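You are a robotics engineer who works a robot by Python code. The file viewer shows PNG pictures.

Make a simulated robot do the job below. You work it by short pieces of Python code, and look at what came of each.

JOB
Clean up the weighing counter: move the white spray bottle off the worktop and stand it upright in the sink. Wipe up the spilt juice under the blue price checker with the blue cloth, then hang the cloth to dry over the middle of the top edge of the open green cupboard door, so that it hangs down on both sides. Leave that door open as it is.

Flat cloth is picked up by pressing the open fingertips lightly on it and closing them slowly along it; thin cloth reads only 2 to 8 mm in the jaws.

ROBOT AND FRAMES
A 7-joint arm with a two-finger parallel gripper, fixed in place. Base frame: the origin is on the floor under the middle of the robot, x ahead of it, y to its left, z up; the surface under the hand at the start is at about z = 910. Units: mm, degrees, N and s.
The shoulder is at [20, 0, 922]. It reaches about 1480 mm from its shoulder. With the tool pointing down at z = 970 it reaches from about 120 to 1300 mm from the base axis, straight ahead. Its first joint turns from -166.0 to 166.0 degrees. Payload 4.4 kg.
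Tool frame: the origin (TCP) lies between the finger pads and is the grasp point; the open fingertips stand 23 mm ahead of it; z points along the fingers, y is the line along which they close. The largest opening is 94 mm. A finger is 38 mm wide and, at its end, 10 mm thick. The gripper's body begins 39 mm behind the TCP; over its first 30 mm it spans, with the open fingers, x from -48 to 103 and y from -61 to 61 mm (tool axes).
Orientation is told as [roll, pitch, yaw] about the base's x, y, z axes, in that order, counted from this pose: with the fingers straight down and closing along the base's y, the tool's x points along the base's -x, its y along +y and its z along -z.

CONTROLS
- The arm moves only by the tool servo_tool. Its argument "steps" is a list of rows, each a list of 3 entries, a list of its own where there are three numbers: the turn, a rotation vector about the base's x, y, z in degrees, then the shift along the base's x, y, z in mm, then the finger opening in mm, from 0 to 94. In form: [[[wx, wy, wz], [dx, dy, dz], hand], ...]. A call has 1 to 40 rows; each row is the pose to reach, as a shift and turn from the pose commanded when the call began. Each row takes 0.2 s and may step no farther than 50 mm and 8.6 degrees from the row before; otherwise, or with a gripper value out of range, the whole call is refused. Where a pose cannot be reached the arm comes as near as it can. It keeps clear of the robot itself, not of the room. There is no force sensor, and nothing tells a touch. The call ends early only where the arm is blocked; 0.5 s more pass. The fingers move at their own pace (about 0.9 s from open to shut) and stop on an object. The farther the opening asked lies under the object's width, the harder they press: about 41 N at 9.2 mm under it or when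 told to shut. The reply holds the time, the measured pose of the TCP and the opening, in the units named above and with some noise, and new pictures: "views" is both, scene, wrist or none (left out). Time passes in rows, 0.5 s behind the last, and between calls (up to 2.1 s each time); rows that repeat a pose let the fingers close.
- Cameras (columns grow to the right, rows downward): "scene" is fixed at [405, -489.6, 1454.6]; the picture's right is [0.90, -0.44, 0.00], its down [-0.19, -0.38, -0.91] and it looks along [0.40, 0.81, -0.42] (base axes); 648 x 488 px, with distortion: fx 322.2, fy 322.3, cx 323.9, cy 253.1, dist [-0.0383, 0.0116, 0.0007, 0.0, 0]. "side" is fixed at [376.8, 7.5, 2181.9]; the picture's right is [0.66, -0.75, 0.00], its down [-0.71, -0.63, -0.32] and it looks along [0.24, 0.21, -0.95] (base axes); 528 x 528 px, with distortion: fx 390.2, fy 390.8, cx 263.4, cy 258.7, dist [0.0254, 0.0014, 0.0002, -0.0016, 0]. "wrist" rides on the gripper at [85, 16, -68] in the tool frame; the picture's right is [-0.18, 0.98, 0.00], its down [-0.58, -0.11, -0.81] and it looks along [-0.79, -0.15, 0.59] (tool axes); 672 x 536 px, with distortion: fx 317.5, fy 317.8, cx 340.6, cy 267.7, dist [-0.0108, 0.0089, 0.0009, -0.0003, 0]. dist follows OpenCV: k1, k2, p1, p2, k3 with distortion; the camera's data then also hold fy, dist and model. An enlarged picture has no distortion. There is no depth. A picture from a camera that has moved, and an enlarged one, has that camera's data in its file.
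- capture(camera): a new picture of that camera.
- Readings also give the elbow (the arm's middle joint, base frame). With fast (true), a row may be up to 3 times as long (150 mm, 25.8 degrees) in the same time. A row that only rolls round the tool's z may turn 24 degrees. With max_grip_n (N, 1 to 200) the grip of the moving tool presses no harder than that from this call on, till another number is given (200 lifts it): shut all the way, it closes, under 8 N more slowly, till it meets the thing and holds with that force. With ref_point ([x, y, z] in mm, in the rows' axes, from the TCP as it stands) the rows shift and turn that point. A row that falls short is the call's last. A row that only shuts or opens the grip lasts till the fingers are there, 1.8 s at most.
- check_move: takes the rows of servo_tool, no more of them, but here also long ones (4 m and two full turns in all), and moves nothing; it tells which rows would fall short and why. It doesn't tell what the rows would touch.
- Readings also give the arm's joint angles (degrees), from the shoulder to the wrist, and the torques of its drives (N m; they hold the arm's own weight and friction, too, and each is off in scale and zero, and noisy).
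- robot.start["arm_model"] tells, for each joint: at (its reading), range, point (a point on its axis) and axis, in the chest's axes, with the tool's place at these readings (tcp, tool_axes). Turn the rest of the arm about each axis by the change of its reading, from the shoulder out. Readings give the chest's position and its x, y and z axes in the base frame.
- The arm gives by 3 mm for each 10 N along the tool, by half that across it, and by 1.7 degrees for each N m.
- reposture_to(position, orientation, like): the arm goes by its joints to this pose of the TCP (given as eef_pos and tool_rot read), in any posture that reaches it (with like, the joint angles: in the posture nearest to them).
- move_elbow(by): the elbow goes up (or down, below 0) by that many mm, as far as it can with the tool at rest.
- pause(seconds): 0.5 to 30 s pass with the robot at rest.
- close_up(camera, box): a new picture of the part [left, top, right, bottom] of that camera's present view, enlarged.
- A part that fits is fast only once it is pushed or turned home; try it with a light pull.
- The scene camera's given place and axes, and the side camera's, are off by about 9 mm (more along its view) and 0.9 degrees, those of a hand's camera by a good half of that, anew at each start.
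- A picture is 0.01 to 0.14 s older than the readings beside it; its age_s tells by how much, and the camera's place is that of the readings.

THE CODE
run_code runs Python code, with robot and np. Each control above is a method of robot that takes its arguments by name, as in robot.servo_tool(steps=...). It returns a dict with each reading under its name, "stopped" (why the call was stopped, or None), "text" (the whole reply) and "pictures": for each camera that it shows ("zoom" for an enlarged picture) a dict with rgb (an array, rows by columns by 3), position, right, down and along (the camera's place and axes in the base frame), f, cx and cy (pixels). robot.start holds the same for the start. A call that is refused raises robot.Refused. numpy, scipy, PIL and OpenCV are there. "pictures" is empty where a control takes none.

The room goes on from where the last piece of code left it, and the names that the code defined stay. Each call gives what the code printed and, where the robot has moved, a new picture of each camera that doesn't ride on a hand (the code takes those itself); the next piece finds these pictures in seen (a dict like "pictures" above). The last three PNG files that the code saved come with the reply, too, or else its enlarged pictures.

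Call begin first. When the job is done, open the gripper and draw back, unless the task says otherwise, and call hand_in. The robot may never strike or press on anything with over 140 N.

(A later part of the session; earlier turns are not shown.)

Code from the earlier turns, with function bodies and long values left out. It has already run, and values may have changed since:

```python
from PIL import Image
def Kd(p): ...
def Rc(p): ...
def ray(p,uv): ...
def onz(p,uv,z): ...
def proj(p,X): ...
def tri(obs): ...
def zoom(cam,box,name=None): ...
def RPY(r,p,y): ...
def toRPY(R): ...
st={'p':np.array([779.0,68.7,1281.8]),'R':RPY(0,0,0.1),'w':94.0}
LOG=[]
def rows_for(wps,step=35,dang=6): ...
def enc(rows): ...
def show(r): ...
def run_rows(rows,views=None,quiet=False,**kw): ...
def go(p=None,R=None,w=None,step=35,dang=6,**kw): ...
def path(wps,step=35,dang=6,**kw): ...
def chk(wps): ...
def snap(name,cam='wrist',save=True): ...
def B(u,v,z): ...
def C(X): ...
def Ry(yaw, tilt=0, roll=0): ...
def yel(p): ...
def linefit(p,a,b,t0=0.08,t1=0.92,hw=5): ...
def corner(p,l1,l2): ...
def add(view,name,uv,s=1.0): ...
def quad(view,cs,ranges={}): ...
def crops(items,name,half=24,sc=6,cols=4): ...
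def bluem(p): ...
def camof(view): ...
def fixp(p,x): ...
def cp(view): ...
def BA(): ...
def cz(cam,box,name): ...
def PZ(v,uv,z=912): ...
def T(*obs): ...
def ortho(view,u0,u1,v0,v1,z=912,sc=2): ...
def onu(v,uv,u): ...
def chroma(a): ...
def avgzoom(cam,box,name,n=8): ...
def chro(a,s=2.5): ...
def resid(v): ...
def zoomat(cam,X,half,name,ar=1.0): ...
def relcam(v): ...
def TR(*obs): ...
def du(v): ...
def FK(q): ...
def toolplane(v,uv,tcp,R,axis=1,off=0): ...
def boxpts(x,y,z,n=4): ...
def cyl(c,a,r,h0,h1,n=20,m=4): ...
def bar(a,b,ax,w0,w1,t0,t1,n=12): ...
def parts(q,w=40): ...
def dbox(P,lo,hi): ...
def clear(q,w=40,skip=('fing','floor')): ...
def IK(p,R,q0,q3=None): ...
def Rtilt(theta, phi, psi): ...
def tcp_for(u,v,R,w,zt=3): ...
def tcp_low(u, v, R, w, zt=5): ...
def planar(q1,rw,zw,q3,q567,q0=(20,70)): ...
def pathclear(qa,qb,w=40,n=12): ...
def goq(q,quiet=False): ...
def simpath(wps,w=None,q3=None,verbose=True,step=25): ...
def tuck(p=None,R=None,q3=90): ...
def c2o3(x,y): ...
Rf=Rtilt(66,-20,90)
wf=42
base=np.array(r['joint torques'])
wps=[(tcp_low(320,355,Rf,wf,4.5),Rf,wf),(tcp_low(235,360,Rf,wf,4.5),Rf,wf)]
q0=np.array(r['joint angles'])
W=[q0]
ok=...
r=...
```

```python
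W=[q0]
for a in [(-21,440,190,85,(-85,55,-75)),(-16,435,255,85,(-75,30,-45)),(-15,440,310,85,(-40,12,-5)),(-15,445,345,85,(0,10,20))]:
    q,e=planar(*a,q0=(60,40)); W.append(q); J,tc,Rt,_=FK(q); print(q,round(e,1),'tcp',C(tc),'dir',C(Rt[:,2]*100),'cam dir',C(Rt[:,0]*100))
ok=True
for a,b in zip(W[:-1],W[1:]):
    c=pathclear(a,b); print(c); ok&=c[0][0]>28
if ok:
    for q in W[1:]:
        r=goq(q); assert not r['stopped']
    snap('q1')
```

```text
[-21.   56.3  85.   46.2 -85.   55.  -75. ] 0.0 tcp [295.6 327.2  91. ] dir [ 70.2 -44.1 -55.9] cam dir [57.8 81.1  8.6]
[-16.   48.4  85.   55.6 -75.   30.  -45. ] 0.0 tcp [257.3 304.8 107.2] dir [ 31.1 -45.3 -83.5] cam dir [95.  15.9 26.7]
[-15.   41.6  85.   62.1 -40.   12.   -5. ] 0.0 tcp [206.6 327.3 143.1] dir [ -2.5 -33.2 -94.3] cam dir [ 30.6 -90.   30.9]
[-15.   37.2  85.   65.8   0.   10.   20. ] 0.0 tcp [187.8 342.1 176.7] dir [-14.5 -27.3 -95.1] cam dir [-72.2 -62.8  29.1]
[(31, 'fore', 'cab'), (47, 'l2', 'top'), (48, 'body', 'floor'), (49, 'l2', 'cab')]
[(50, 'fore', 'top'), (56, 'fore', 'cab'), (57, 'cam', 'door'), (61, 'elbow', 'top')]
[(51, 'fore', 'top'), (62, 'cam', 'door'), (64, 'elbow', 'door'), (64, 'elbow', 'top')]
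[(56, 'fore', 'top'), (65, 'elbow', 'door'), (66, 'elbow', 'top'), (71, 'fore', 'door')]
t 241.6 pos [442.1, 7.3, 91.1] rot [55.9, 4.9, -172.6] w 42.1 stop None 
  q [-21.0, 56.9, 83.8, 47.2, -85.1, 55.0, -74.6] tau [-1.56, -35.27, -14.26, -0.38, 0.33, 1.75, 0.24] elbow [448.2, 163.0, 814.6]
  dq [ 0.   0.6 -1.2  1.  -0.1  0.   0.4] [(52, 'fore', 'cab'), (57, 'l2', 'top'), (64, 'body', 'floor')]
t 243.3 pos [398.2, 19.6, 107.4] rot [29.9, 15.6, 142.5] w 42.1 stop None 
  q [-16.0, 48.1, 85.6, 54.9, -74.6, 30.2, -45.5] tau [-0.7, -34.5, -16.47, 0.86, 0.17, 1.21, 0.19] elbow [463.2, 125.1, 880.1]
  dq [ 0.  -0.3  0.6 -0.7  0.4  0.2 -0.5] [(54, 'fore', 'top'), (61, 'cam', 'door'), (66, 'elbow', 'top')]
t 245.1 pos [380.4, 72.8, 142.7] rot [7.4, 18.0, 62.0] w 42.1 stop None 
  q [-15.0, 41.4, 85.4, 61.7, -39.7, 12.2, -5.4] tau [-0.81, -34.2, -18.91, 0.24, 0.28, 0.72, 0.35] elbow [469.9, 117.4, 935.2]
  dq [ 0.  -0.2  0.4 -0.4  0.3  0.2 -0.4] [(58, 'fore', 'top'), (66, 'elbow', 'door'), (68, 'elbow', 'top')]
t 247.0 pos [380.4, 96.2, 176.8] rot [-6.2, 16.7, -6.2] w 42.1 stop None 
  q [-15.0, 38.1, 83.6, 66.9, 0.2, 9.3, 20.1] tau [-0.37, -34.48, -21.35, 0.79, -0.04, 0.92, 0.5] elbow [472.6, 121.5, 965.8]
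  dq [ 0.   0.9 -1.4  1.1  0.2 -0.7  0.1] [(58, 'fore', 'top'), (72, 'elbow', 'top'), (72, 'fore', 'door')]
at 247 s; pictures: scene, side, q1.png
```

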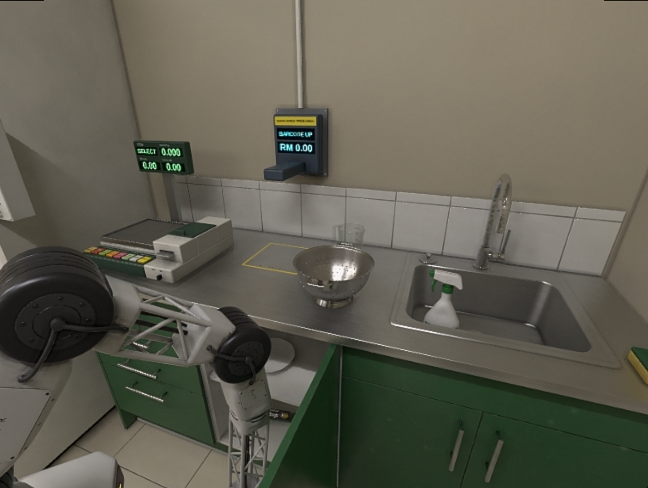

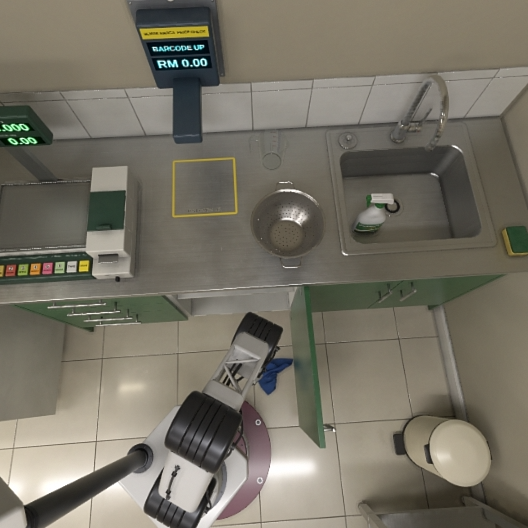

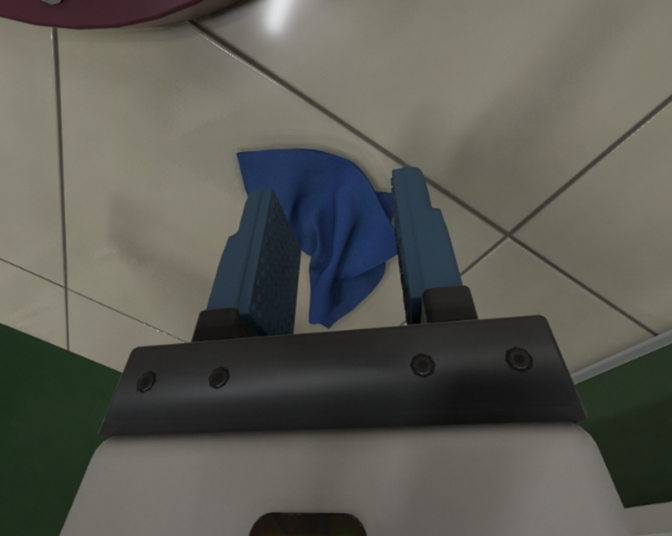

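```python
r=go(w=90,quiet=True); print(r['joint angles'])
snap('q2',save=False); cz('wrist',[200,120,460,340],'q2z')
Image.fromarray(ortho('q2z',170,450,210,490,z=10,sc=3)).save('c.png')
```

```text
[-15.0, 38.1, 83.6, 66.9, 0.2, 9.3, 20.0]
at 248 s; pictures: scene, side, q2z.png, c.png
```

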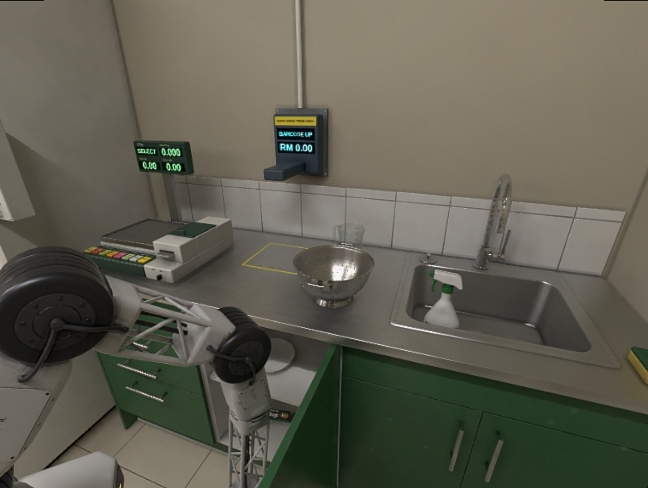

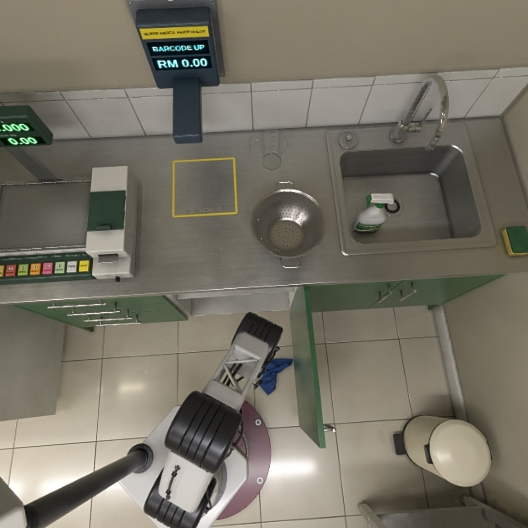

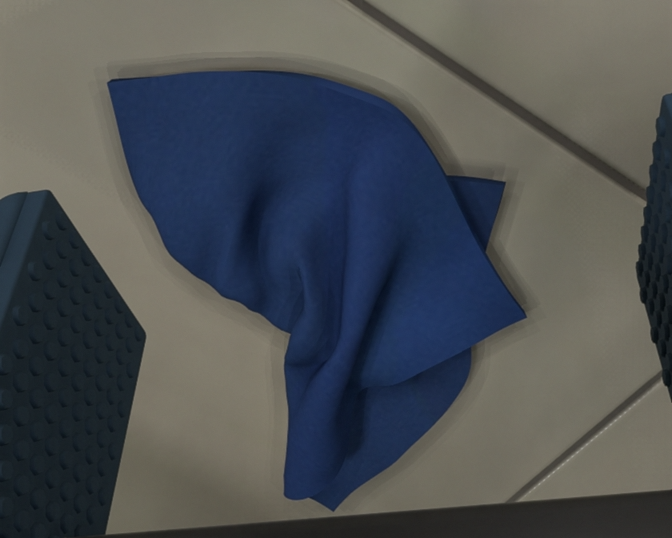

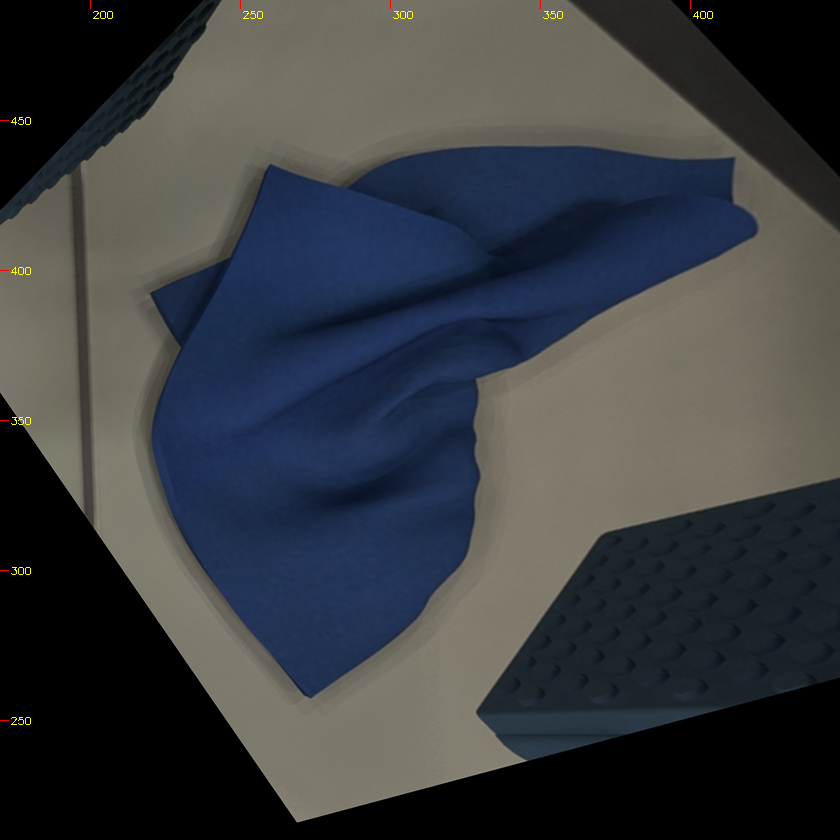

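```python
print(T(('q2z',(526,317)),('p1s',(262,285))), T(('q2z',(504,182)),('p1s',(232,316))))
for th in [0,8,14]:
  for (u,v) in [(275,377),(265,374)]:
    R=Rtilt(th,22,0)
    for zt in (90,6):
        p=tcp_for(u,v,R,70,zt)
        q,e=IK(p,R,[-8,50,83,55,20,-15,20],82); print(th,u,v,zt,q,round(e,1),clear(q,70)[:4])
```

```text
(array([261.1, 434.1,   9.7]), [1.6, 1.6]) (array([221.6, 394.1,   5.4]), [0.7, 0.7])
0 275 377 90 [-7.2 45.4 82.  60.   0.  -7.5 32.2] 0.0 [(2, 'fore', 'door'), (5, 'elbow', 'door'), (60, 'wrist', 'door'), (70, 'l2', 'door')]
0 275 377 6 [-7.2 55.5 82.  49.2  0.  -6.7 32.2] 0.0 [(0, 'elbow', 'door'), (4, 'fore', 'door'), (31, 'l2', 'door'), (60, 'wrist', 'door')]
0 265 374 90 [-8.  45.5 82.  60.7  0.  -8.2 33. ] 0.0 [(6, 'elbow', 'door'), (8, 'fore', 'door'), (70, 'wrist', 'door'), (74, 'l2', 'door')]
0 265 374 6 [-8.  55.5 82.  49.9  0.  -7.4 33. ] 0.0 [(5, 'elbow', 'door'), (10, 'fore', 'door'), (34, 'l2', 'door'), (68, 'body', 'floor')]
8 275 377 90 [ -9.2  45.6  82.   62.   15.7 -16.8  18.9] 0.0 [(13, 'elbow', 'door'), (18, 'fore', 'door'), (70, 'fore', 'top'), (77, 'elbow', 'top')]
8 275 377 6 [ -9.2  55.6  82.   51.2  16.4 -16.1  18.1] 0.0 [(14, 'elbow', 'door'), (19, 'fore', 'door'), (40, 'l2', 'door'), (66, 'body', 'floor')]
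8 265 374 90 [-10.1  45.6  82.   62.7  15.4 -17.5  20.1] 0.0 [(19, 'elbow', 'door'), (25, 'fore', 'door'), (65, 'fore', 'top'), (73, 'elbow', 'top')]
8 265 374 6 [-10.1  55.7  82.   51.9  16.2 -16.7  19.3] 0.0 [(20, 'elbow', 'door'), (26, 'fore', 'door'), (45, 'l2', 'door'), (66, 'body', 'floor')]
14 275 377 90 [-10.8  46.   82.   63.1  20.4 -23.9  16.2] 0.0 [(24, 'elbow', 'door'), (30, 'fore', 'door'), (62, 'fore', 'top'), (70, 'elbow', 'top')]
14 275 377 6 [-10.8  56.   82.   52.3  21.1 -23.1  15.4] 0.0 [(26, 'elbow', 'door'), (32, 'fore', 'door'), (48, 'l2', 'door'), (64, 'body', 'floor')]
14 265 374 90 [-11.8  46.1  82.   63.7  20.4 -24.5  17.3] 0.0 [(32, 'elbow', 'door'), (37, 'fore', 'door'), (57, 'fore', 'top'), (66, 'elbow', 'top')]
14 265 374 6 [-11.8  56.1  82.   52.9  21.1 -23.7  16.5] 0.0 [(33, 'elbow', 'door'), (40, 'fore', 'door'), (54, 'l2', 'door'), (64, 'body', 'floor')]
at 248 s; pictures: none, as the robot has not moved
```

```python
Rp=Rtilt(16,12,0); wp_=66
r=go(w=wp_,quiet=True)
qa=np.array(r['joint angles'])
qb,e=IK(tcp_for(277,368,Rp,wp_,110),Rp,[-10,44,84,62,25,-25,20],84); print(qb,e,pathclear(qa,qb,wp_))
qc,e=IK(tcp_for(277,368,Rp,wp_,35),Rp,qb,84); print(qc,e,pathclear(qb,qc,wp_))
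if min(pathclear(qa,qb,wp_)[0][0],pathclear(qb,qc,wp_)[0][0])>22:
    r=goq((qa+qb)/2+[-1,0,0,0,0,-3,0]); r=goq(qb); r=goq(qc); snap('q3')
```

```text
[-11.5  42.7  84.   64.2  28.5 -24.8  19.1] 9.997281926014942e-06 [(38, 'elbow', 'door'), (41, 'fore', 'door'), (58, 'fore', 'top'), (72, 'elbow', 'top')]
[-11.5  51.8  84.   54.7  29.  -24.4  18.6] 1.0586598923317577e-05 [(31, 'elbow', 'door'), (37, 'fore', 'door'), (65, 'fore', 'top'), (73, 'l2', 'door')]
t 250.2 pos [425.7, 94.4, 149.6] rot [-1.8, -1.8, -19.1] w 66.0 stop None 
  q [-14.2, 40.8, 83.0, 66.1, 13.2, -10.8, 20.5] tau [-2.45, -34.87, -20.46, 1.41, 0.08, 0.21, 0.12] elbow [479.5, 116.0, 948.5]
  dq [ 0.1  0.4 -0.8  0.5 -0.9 -0.1  0.8] [(55, 'fore', 'top'), (61, 'elbow', 'door'), (62, 'fore', 'door')]
t 251.3 pos [453.3, 52.4, 136.5] rot [0.2, -15.8, -35.3] w 66.0 stop None 
  q [-11.4, 43.5, 82.6, 65.3, 27.4, -25.1, 20.3] tau [-2.46, -35.01, -19.84, 1.7, 0.13, -0.07, 0.11] elbow [488.0, 92.2, 926.9]
  dq [ 0.1  0.8 -1.4  1.1 -1.1 -0.3  1.2] [(34, 'elbow', 'door'), (37, 'fore', 'door'), (62, 'fore', 'top')]
t 252.8 pos [452.3, 51.4, 61.1] rot [0.1, -15.8, -35.2] w 66.0 stop None 
  q [-11.4, 52.5, 82.5, 55.9, 28.0, -24.8, 19.7] tau [-0.64, -36.05, -15.03, 1.61, 0.2, -0.15, 0.29] elbow [478.9, 94.5, 853.1]
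  dq [ 0.1  0.7 -1.5  1.2 -1.  -0.4  1.1] [(28, 'elbow', 'door'), (35, 'fore', 'door'), (71, 'fore', 'top')]
at 253 s; pictures: scene, side, q3.png
```

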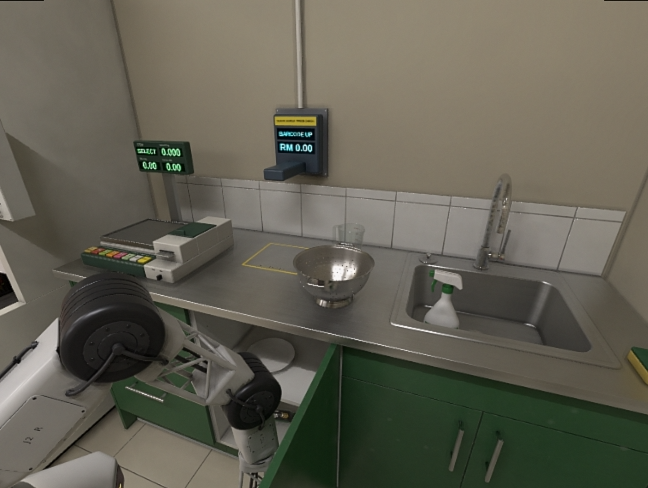

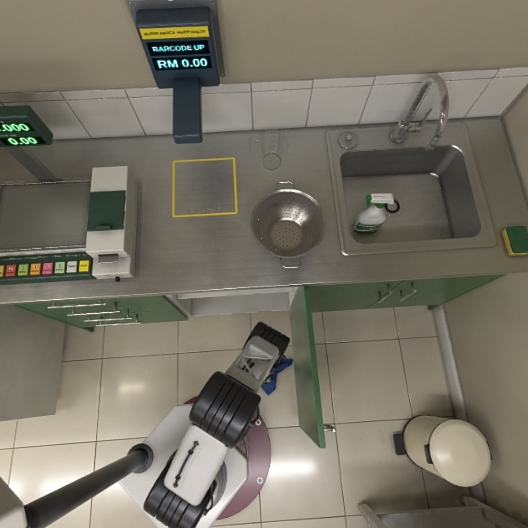

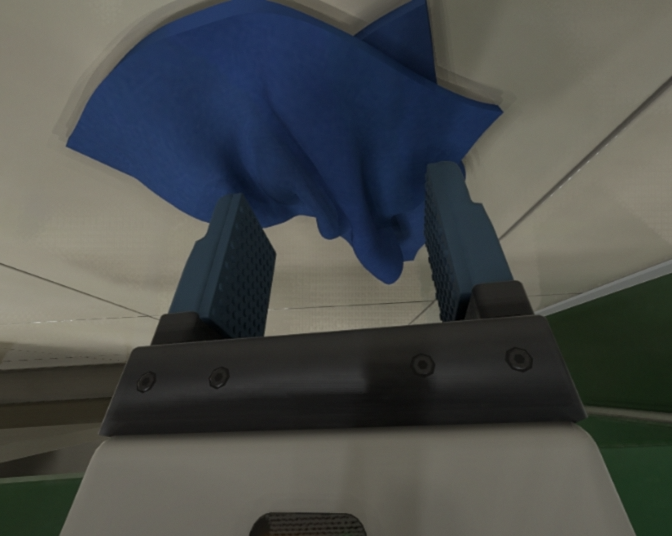

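```python
r=go(tcp_for(277,368,Rp,wp_,18),Rp,step=9,quiet=True); base=np.array(r['joint torques'])
for zt in [13,10,8,6.5,5]:
    r=go(tcp_for(277,368,Rp,wp_,zt),step=6,quiet=True); tq=np.array(r['joint torques'])
    print(zt,np.array(r['eef_pos'])-st['p'],r['tool_rot'],(tq-base)[1:6],r['joint angles'][2],clear(r['joint angles'],wf)[:2])
    if (tq-base)[1]+(tq-base)[2]>2.2 and zt<=8: break
snap('q4')
r=run_rows([(st['p'].copy(),st['R'],w) for w in list(np.arange(61,-1,-5.))+[0,0]]); snap('q5');
```

```text
13 [-0.9  0.3  0.3] [0.1, -15.8, -35.2] [ 0.4  0.4 -0.2 -0.  -0.1] 81.8 [(29, 'elbow', 'door'), (35, 'fore', 'door')]
10 [-1.9 -0.9  0.7] [0.1, -15.8, -35.2] [ 0.4  0.4 -0.1  0.1  0. ] 81.7 [(29, 'elbow', 'door'), (35, 'fore', 'door')]
8 [-0.1  0.9  1.3] [0.2, -15.8, -35.2] [ 0.2  0.8 -0.3 -0.   0. ] 81.6 [(28, 'elbow', 'door'), (34, 'fore', 'door')]
6.5 [ 0.5 -1.6  1.5] [0.2, -15.8, -35.2] [ 0.2  0.  -0.7  0.1  0.1] 81.6 [(28, 'elbow', 'door'), (34, 'fore', 'door')]
5 [-0.2  0.9  1.7] [0.2, -15.8, -35.2] [ 0.  -0.2 -0.1  0.   0.1] 81.5 [(28, 'elbow', 'door'), (34, 'fore', 'door')]
t 266.9 pos [452.4, 52.5, 33.4] rot [0.3, -16.2, -35.3] w 7.4 stop None 
  q [-11.5, 56.1, 82.5, 52.1, 28.6, -24.8, 19.3] tau [-1.37, -33.91, -11.98, 1.28, 0.16, 0.22, 0.23] elbow [478.0, 93.1, 825.1]
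at 267 s; pictures: scene, side, q4.png, q5.png
```

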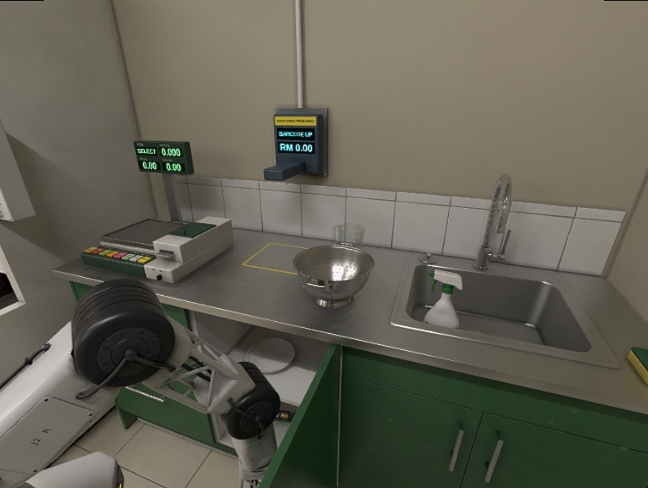

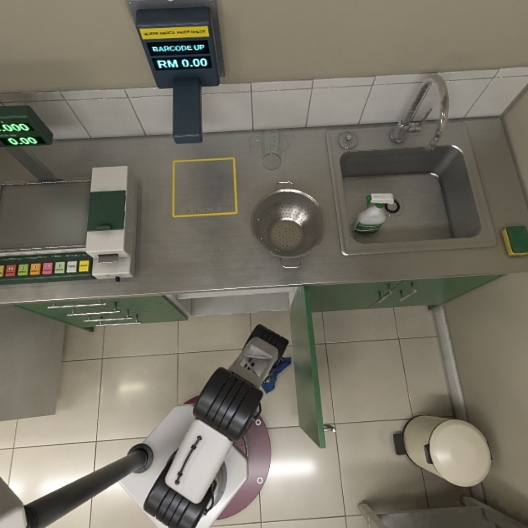

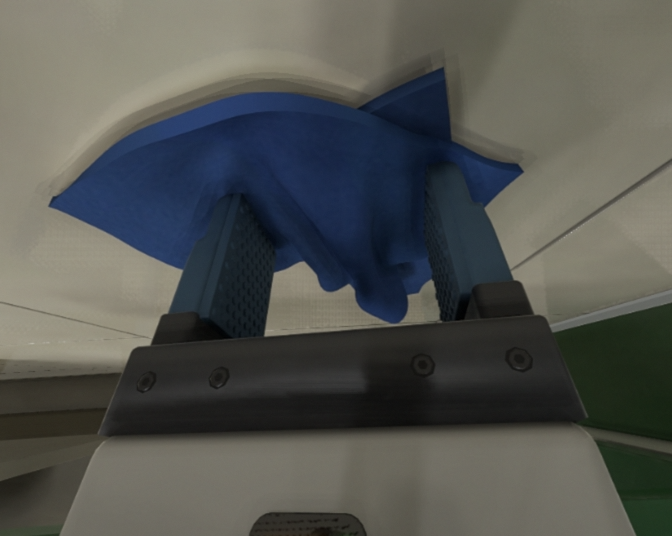

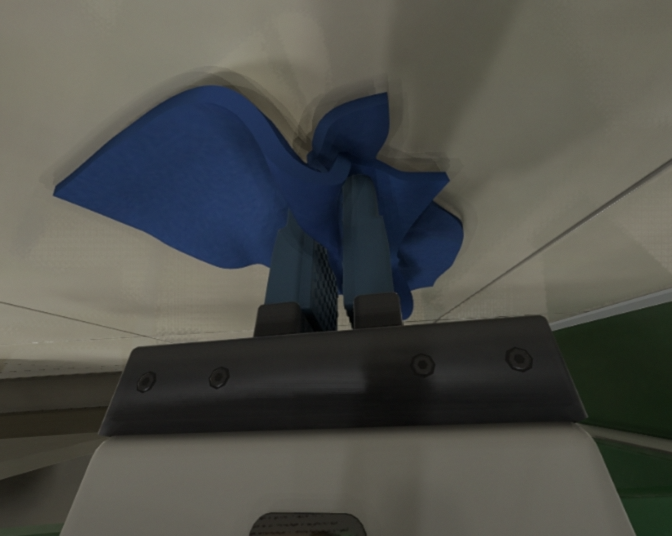

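```python
r=path([(tcp_for(262,372,Rp,wp_,70),Rp)],step=12); print(clear(r['joint angles'],8)[:3]); snap('q6')
qa=np.array(r['joint angles'])
qb,e=IK(tcp_for(250,370,Rp,wp_,230),Rp,qa,84); print(qb,e,pathclear(qa,qb,8))
if pathclear(qa,qb,8)[0][0]>25:
    r=path([(tcp_for(250,370,Rp,wp_,150),Rp)],step=14); print(clear(r['joint angles'],8)[:3])
    r=path([(tcp_for(250,370,Rp,wp_,230),Rp)],step=14); print(clear(r['joint angles'],8)[:3]); snap('q7')
cz('side',[200,290,330,420],'p1s');
```

```text
t 268.6 pos [445.4, 64.6, 97.4] rot [0.3, -16.2, -35.3] w 7.4 stop None 
  q [-13.6, 47.6, 84.3, 59.3, 29.4, -25.0, 20.6] tau [-1.42, -34.92, -16.88, 1.33, 0.12, -0.13, 0.2] elbow [475.5, 109.3, 889.5]
[(47, 'elbow', 'door'), (55, 'fore', 'door'), (58, 'fore', 'top')]
[-15.1  27.8  84.   78.5  31.4 -24.   19.8] 1.9553533592549527e-05 [(47, 'elbow', 'door'), (55, 'fore', 'door'), (56, 'fore', 'top'), (67, 'elbow', 'top')]
t 270.3 pos [435.7, 71.9, 178.1] rot [0.3, -16.2, -35.3] w 7.1 stop None 
  q [-15.2, 39.0, 82.4, 71.1, 29.1, -26.0, 22.7] tau [-0.69, -32.61, -20.01, 1.55, 0.13, -0.14, 0.12] elbow [480.1, 126.5, 966.1]
[(53, 'fore', 'top'), (66, 'elbow', 'top'), (73, 'fore', 'cab')]
t 271.9 pos [435.7, 72.9, 257.8] rot [0.3, -16.2, -35.3] w 7.1 stop None 
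  q [-15.1, 29.7, 81.4, 80.5, 30.0, -25.1, 21.6] tau [-2.01, -32.77, -23.95, 1.46, 0.14, -0.07, 0.23] elbow [468.2, 118.9, 1049.5]
[(77, 'fore', 'top'), (85, 'fore', 'door'), (96, 'fore', 'cab')]
at 272 s; pictures: scene, side, q6.png, q7.png, p1s.png
```

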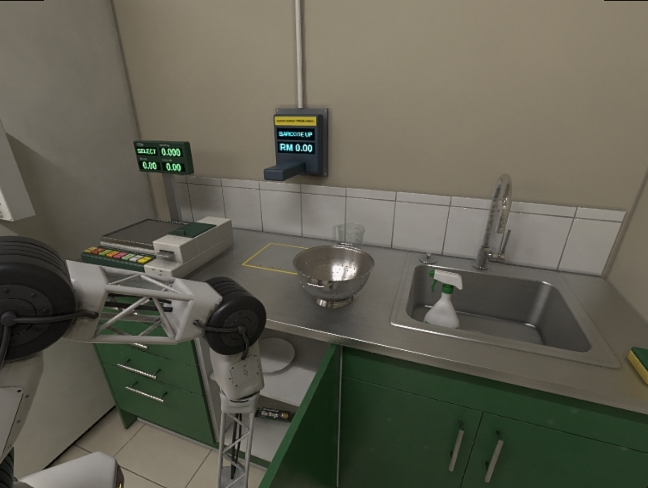

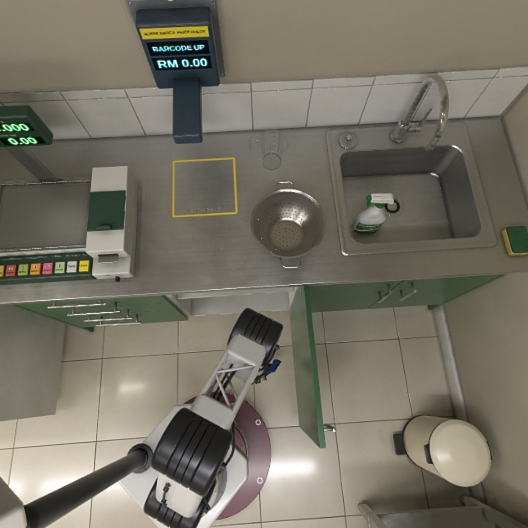

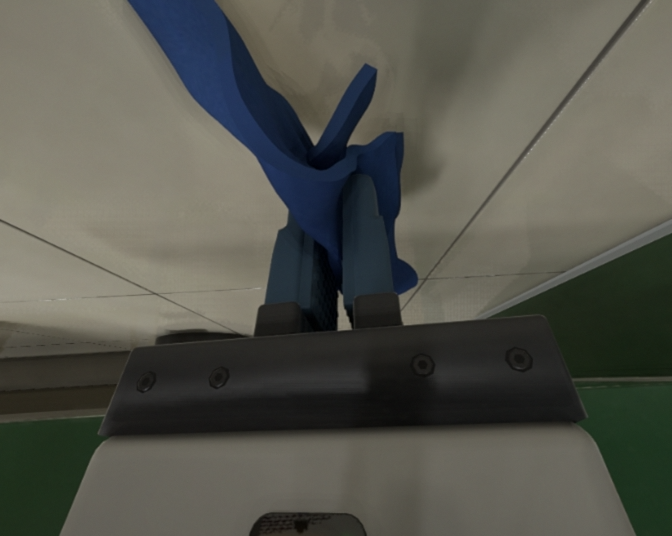

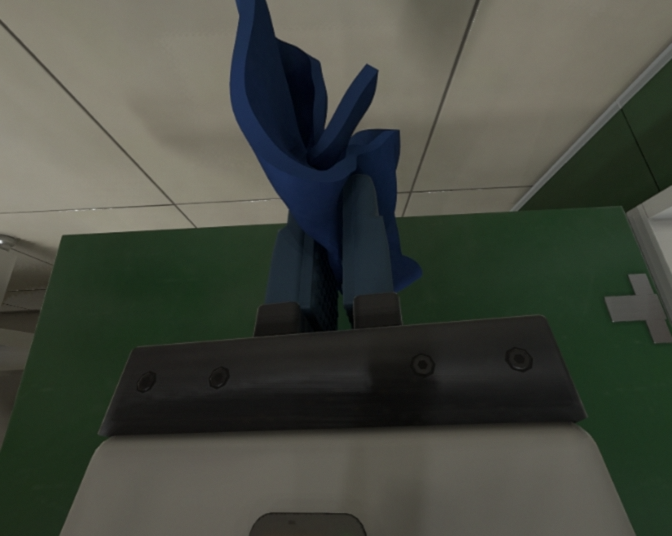

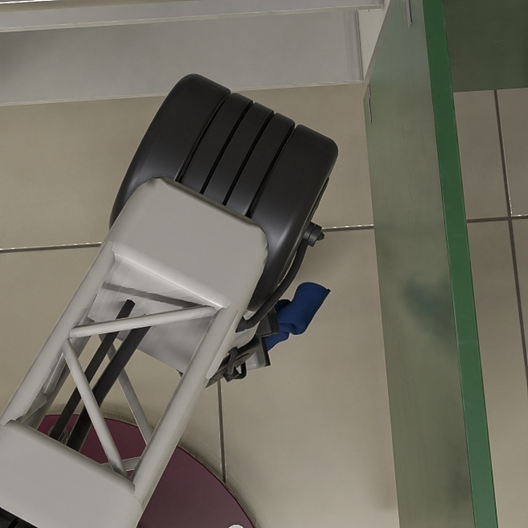

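```python
W=[np.array(LOG[-1]['joint angles'])]
for a in [(-17,440,540,82,(10,-8,30)),(-18,440,680,80,(0,10,30)),(-18,440,850,70,(0,28,20)),(-18,450,1050,52,(0,46,10)),(-20,470,1300,32,(0,70,-10))]:
    q,e=planar(*a); W.append(q); J,tc,Rt,_=FK(q); print(q,round(e,1),'tcp',C(tc),'dir',C(Rt[:,2]*100))
ok=True
for a,b in zip(W[:-1],W[1:]):
    c=pathclear(a,b,8); print(c); ok&=c[0][0]>40
if ok:
    for q in W[1:]:
        r=goq(q,quiet=True); print(r['width'],clear(r['joint angles'],8)[:2]); assert not r['stopped']
    r=path([(B(120,600,1130),Ry(0))],step=20)
    zoomat('scene',st['p']-[0,0,70],60,'r1'); snap('r1w')
```

```text
[-17.   14.   82.   87.7  10.   -8.   30. ] 0.0 tcp [207.5 402.4 363.5] dir [  5.3   5.4 -99.7]
[-18.   -4.5  80.   99.1   0.   10.   30. ] 0.0 tcp [185.6 383.4 503.6] dir [ -3.3  -7.2 -99.7]
[-18.  -20.9  70.  111.4   0.   28.   20. ] 0.0 tcp [180.4 372.2 675. ] dir [ -6.3 -13.5 -98.9]
[-18.  -29.7  52.  119.5   0.   46.   10. ] 0.0 tcp [185.6 383.5 874.6] dir [ -5.7 -12.3 -99.1]
[-20.  -31.4  32.  117.2   0.   70.  -10. ] 0.0 tcp [ 180.5  407.7 1124.7] dir [ -5.3 -12.6 -99.1]
[(77, 'fore', 'top'), (85, 'fore', 'door'), (96, 'fore', 'cab'), (117, 'elbow', 'top')]
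[(112, 'fore', 'top'), (122, 'fore', 'door'), (127, 'fore', 'cab'), (136, 'wrist', 'door')]
[(137, 'wrist', 'top'), (140, 'wrist', 'cab'), (143, 'wrist', 'door'), (144, 'fore', 'door')]
[(123, 'wrist', 'top'), (140, 'wrist', 'cab'), (143, 'wrist', 'door'), (144, 'body', 'top')]
[(152, 'body', 'top'), (160, 'body', 'door'), (171, 'wrist', 'top'), (174, 'body', 'cab')]
7.0 [(112, 'fore', 'top'), (122, 'fore', 'door')]
7.0 [(145, 'fore', 'door'), (146, 'wrist', 'door')]
6.9 [(137, 'wrist', 'top'), (146, 'wrist', 'door')]
6.9 [(156, 'body', 'top'), (160, 'body', 'door')]
6.9 [(255, 'fing', 'top'), (282, 'body', 'top')]
t 286.1 pos [520.2, 323.4, 1130.8] rot [-0.1, 0.1, 43.2] w 6.7 stop None 
  q [-32.8, -18.4, 32.4, 104.2, -0.1, 61.9, -10.4] tau [-1.15, -20.05, -40.86, -27.89, 0.22, 0.31, 0.05] elbow [38.6, 13.5, 1558.5]
at 287 s; pictures: scene, side, r1.png, r1w.png
```

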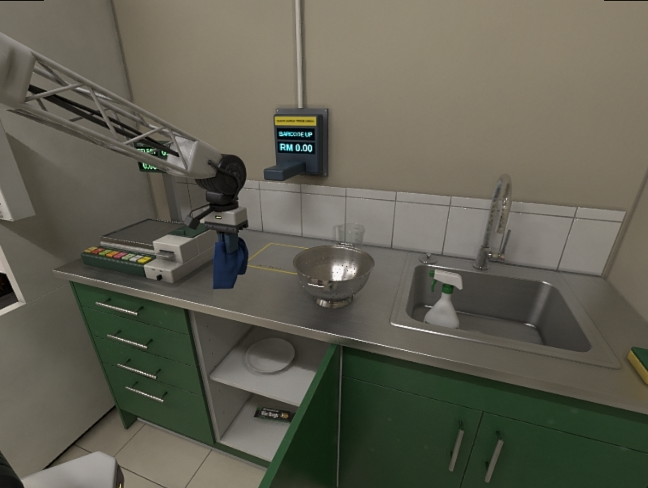

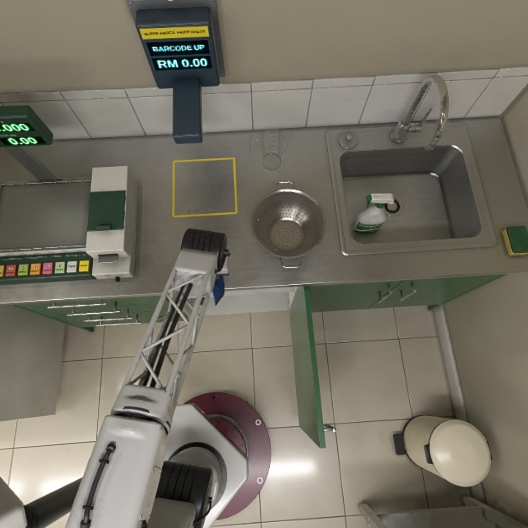

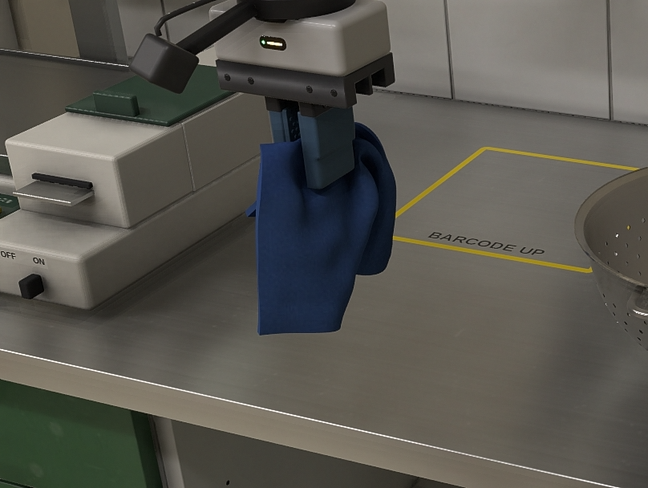

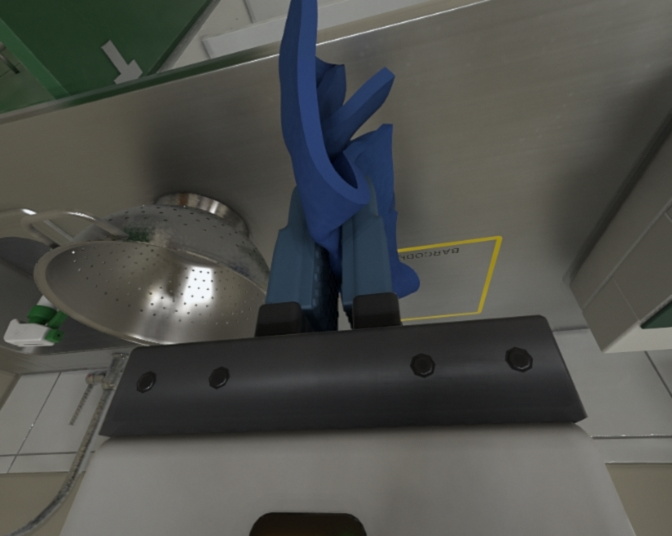

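```python
r=path([(B(90,770,1100),),(B(90,770,1035),),(B(50,765,985),),(B(10,760,950),),(B(0,760,945),)],step=10,quiet=True)
r=run_rows([(st['p'].copy(),st['R'],w) for w in [12,25,45,70]],quiet=True)
r=path([(B(0,760,1010),None,90),(B(30,720,1120),Ry(0,-25))],step=20)
snap('s1',save=False)
Image.fromarray(ortho('s1',-150,220,600,930,z=918,sc=2.4)).save('c.png')
zoomat('scene',B(40,770,920),45,'s1c');
```

```text
t 301.5 pos [546.6, 468.3, 1121.9] rot [0.0, 25.1, 43.0] w 89.2 stop None 
  q [-41.8, 0.8, 27.6, 90.0, -0.5, 86.7, -1.0] tau [-1.69, -33.38, -47.49, -27.53, 0.09, 0.85, 0.16] elbow [174.8, 139.8, 1532.8]
at 301 s; pictures: scene, side, c.png, s1c.png
```

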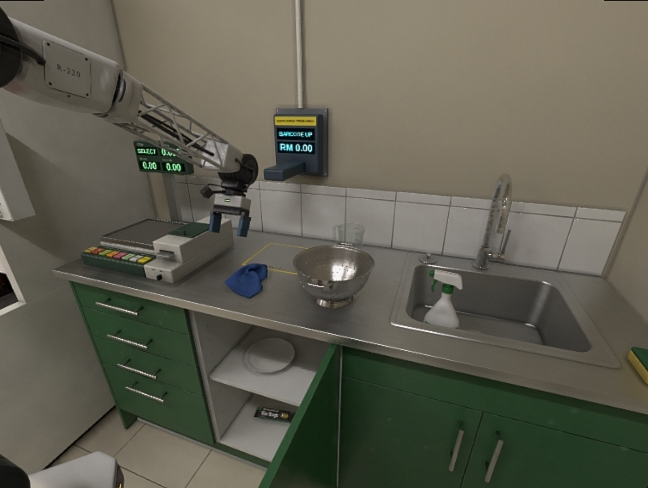

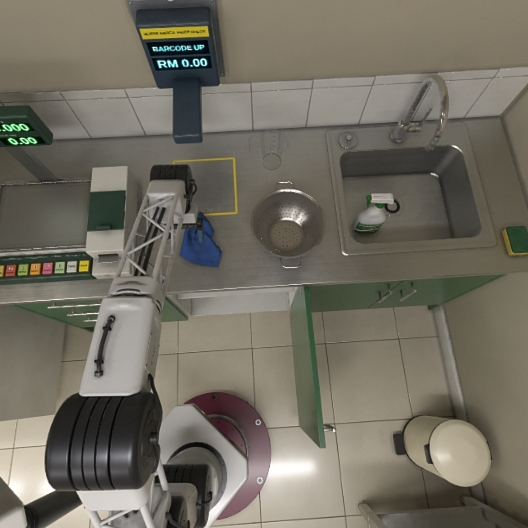

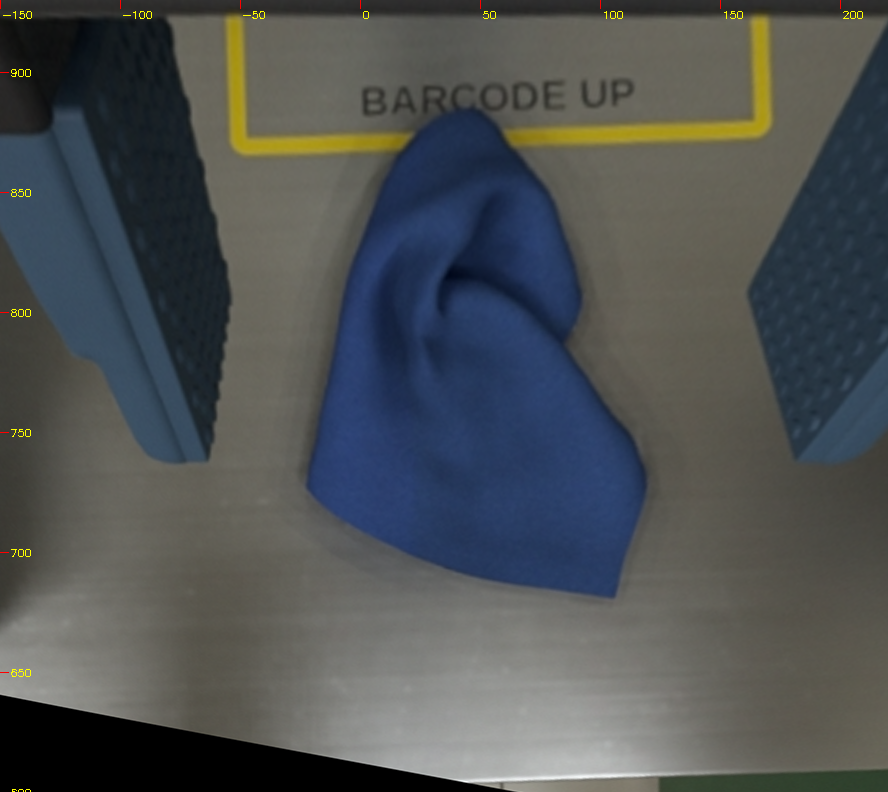

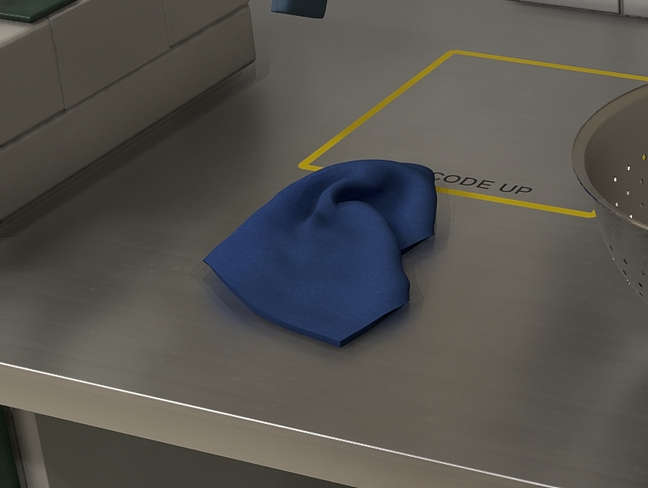

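```python
r=path([(B(80,600,1060),Ry(0,0)),(B(80,620,975),Ry(0,15))],step=20); snap('s2')
r=path([(B(130,660,975),Ry(45,10))],step=20); snap('s3')
r=path([(B(-20,640,985),Ry(-35,10))],step=20); snap('s4');
```

```text
t 304.5 pos [506.8, 363.6, 975.9] rot [-0.1, -15.0, 43.0] w 89.2 stop None 
  q [-36.3, -18.6, 41.9, 109.4, 3.0, 32.4, -9.0] tau [-1.44, -18.9, -41.69, -23.86, 0.13, -0.08, 0.32] elbow [76.6, 41.1, 1533.8]
t 306.4 pos [571.7, 356.3, 974.2] rot [0.1, -10.2, 88.2] w 89.2 stop None 
  q [-30.5, -12.2, 41.7, 101.7, 12.5, 44.1, -66.4] tau [-1.91, -25.04, -45.12, -23.92, 0.28, 0.12, 0.43] elbow [136.7, 71.4, 1526.2]
t 309.7 pos [453.9, 452.1, 984.6] rot [0.1, -10.1, 7.8] w 89.2 stop None 
  q [-47.9, -15.1, 40.4, 105.8, -9.9, 41.5, 47.2] tau [-0.92, -22.66, -43.59, -24.21, 0.15, 0.14, 0.09] elbow [88.3, 75.6, 1535.0]
at 310 s; pictures: scene, side, s2.png, s3.png, s4.png
```

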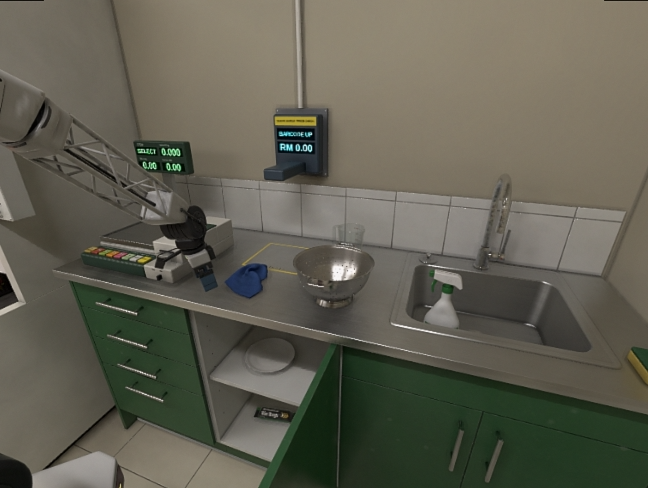

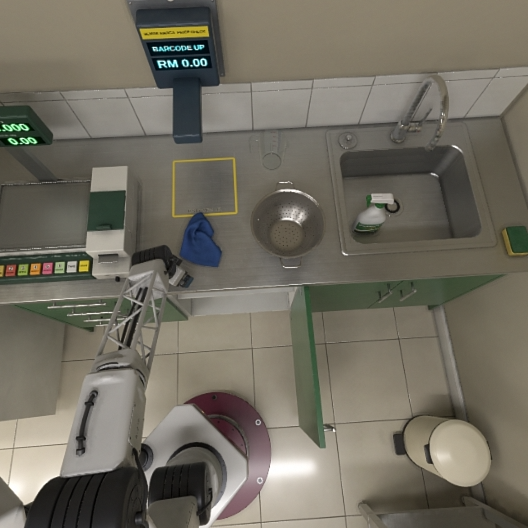

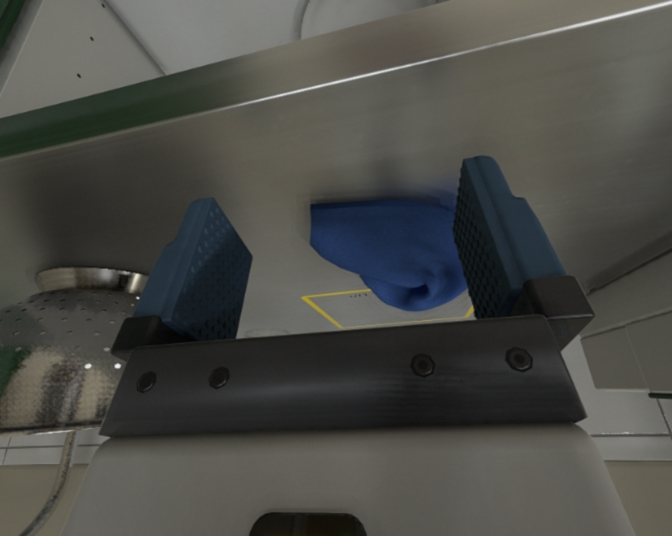

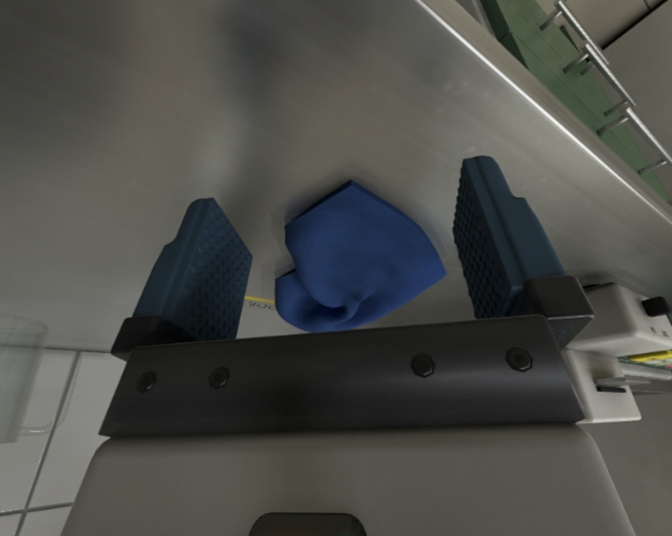

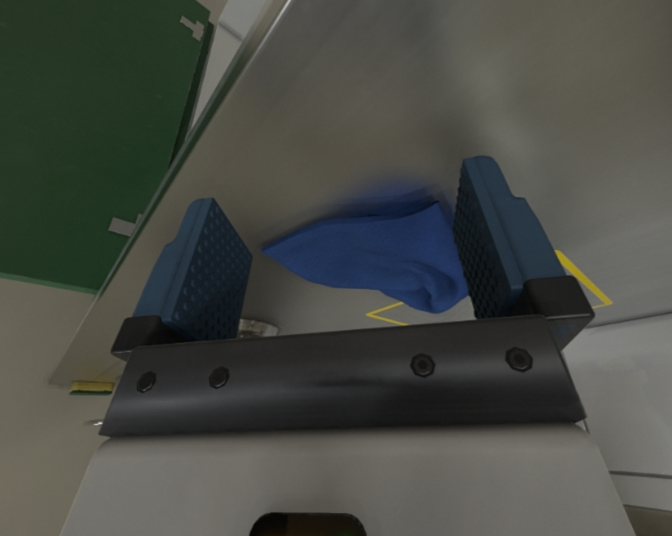

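```python
print(T(('s2',(311,205)),('s3',(351,181)),('s4',(262,249))))
Rk=Ry(34)
r=path([(B(40,660,1030),Ry(0),46),(B(86,708,1000),Rk,46),(B(86,708,950),Rk,46)],step=20,quiet=True); base=np.array(r['joint torques'])
for z in [943,939,937,935.5]:
    r=go(B(86,708,z),step=4,quiet=True); tq=np.array(r['joint torques']); print(z,C(r['eef_pos']),(tq-base)[1:6])
    if (tq-base)[1:4].sum()>7: break
snap('s5')
r=run_rows([(st['p'].copy(),st['R'],w) for w in list(np.arange(42,-1,-4.2))+[0,0]]); snap('s6')
r=path([(B(80,715,980),),(B(50,760,1100),),(B(50,760,1230),)],step=14); robot.pause(seconds=1)
zoomat('scene',st['p']-[0,0,130],85,'s7');
```

```text
(array([107.6, 680.1, 914.2]), [1.6, 0.6, 1.2])
943 [ 85.1 708.5 943.7] [ 0.3  1.2 -0.6 -0.  -0.1]
939 [ 85.2 708.4 940.6] [ 1.3  0.2  0.9 -0.1  0. ]
937 [ 85.6 708.1 938.2] [ 2.2  3.8  1.2 -0.1 -0.2]
t 334.0 pos [576.1, 420.3, 937.9] rot [-0.2, 0.2, 76.9] w 4.3 stop None 
  q [-37.1, -4.7, 40.2, 97.6, -0.4, 46.7, -39.5] tau [-2.47, -28.09, -43.62, -22.04, 0.31, 0.57, 0.27] elbow [184.6, 125.7, 1504.8]
t 339.3 pos [589.1, 480.9, 1230.7] rot [-0.1, 0.3, 77.0] w 4.3 stop None 
  q [-40.3, -5.3, 26.7, 86.7, -0.3, 71.9, -36.6] tau [-0.86, -28.98, -45.95, -29.33, 0.28, 0.25, 0.25] elbow [124.5, 91.7, 1555.3]
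at 340 s; pictures: scene, side, s5.png, s6.png, s7.png
```

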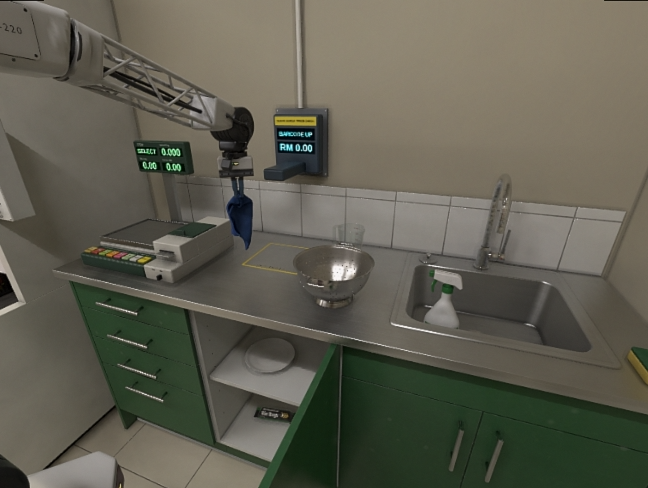

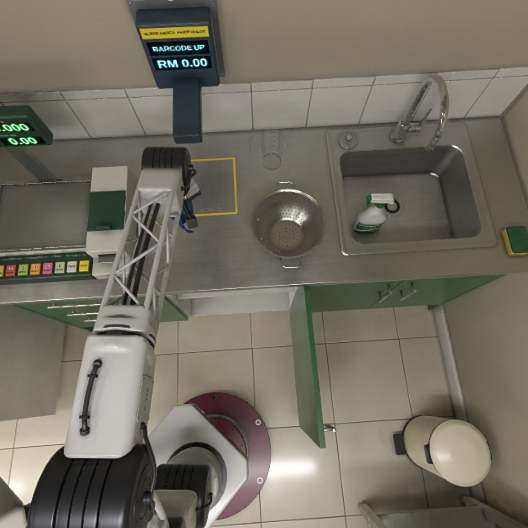

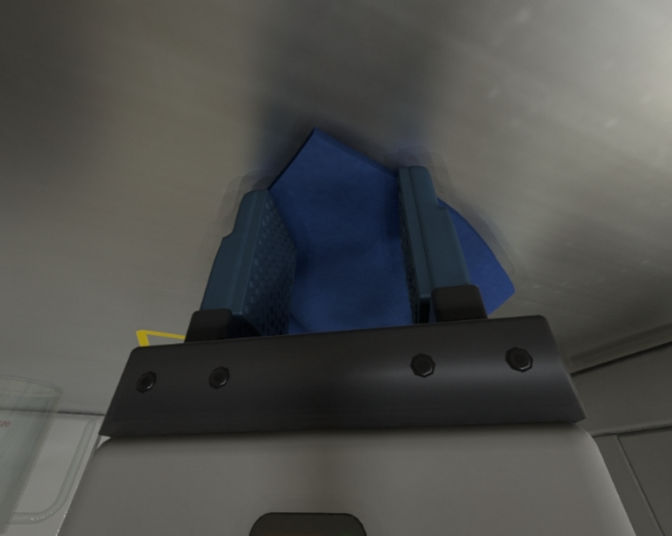

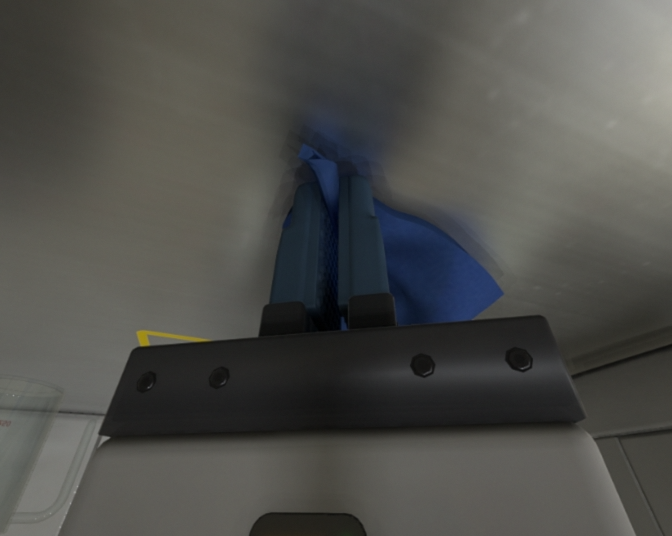

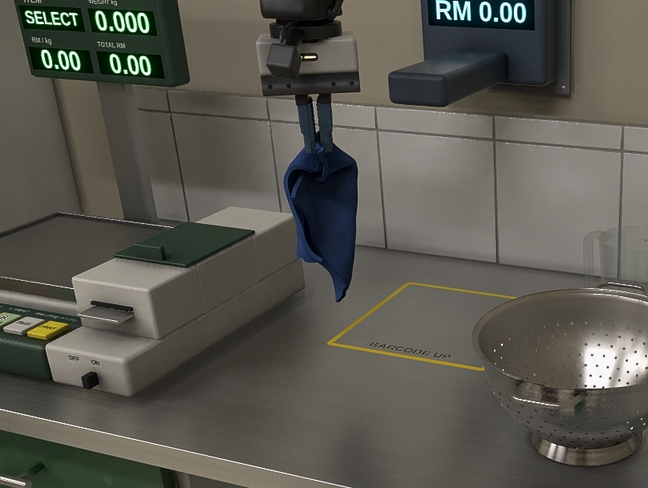

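```python
ims=[]
for y in [34,-20,-70,-130]:
    r=go(B(40,700,1240),Ry(y),step=15,dang=8,quiet=True); robot.pause(seconds=1)
    z=zoomat('scene',st['p']-[0,0,130],48,'tmp'); ims.append(z['rgb'][:,170:478])
print(r['width'])
Image.fromarray(np.hstack(ims)).save('c.png')
print(onu('tmp',(324,440),40))
```

```text
4.3
[ 40.  673.8 996.7]
at 355 s; pictures: scene, side, tmp.png, c.png
```

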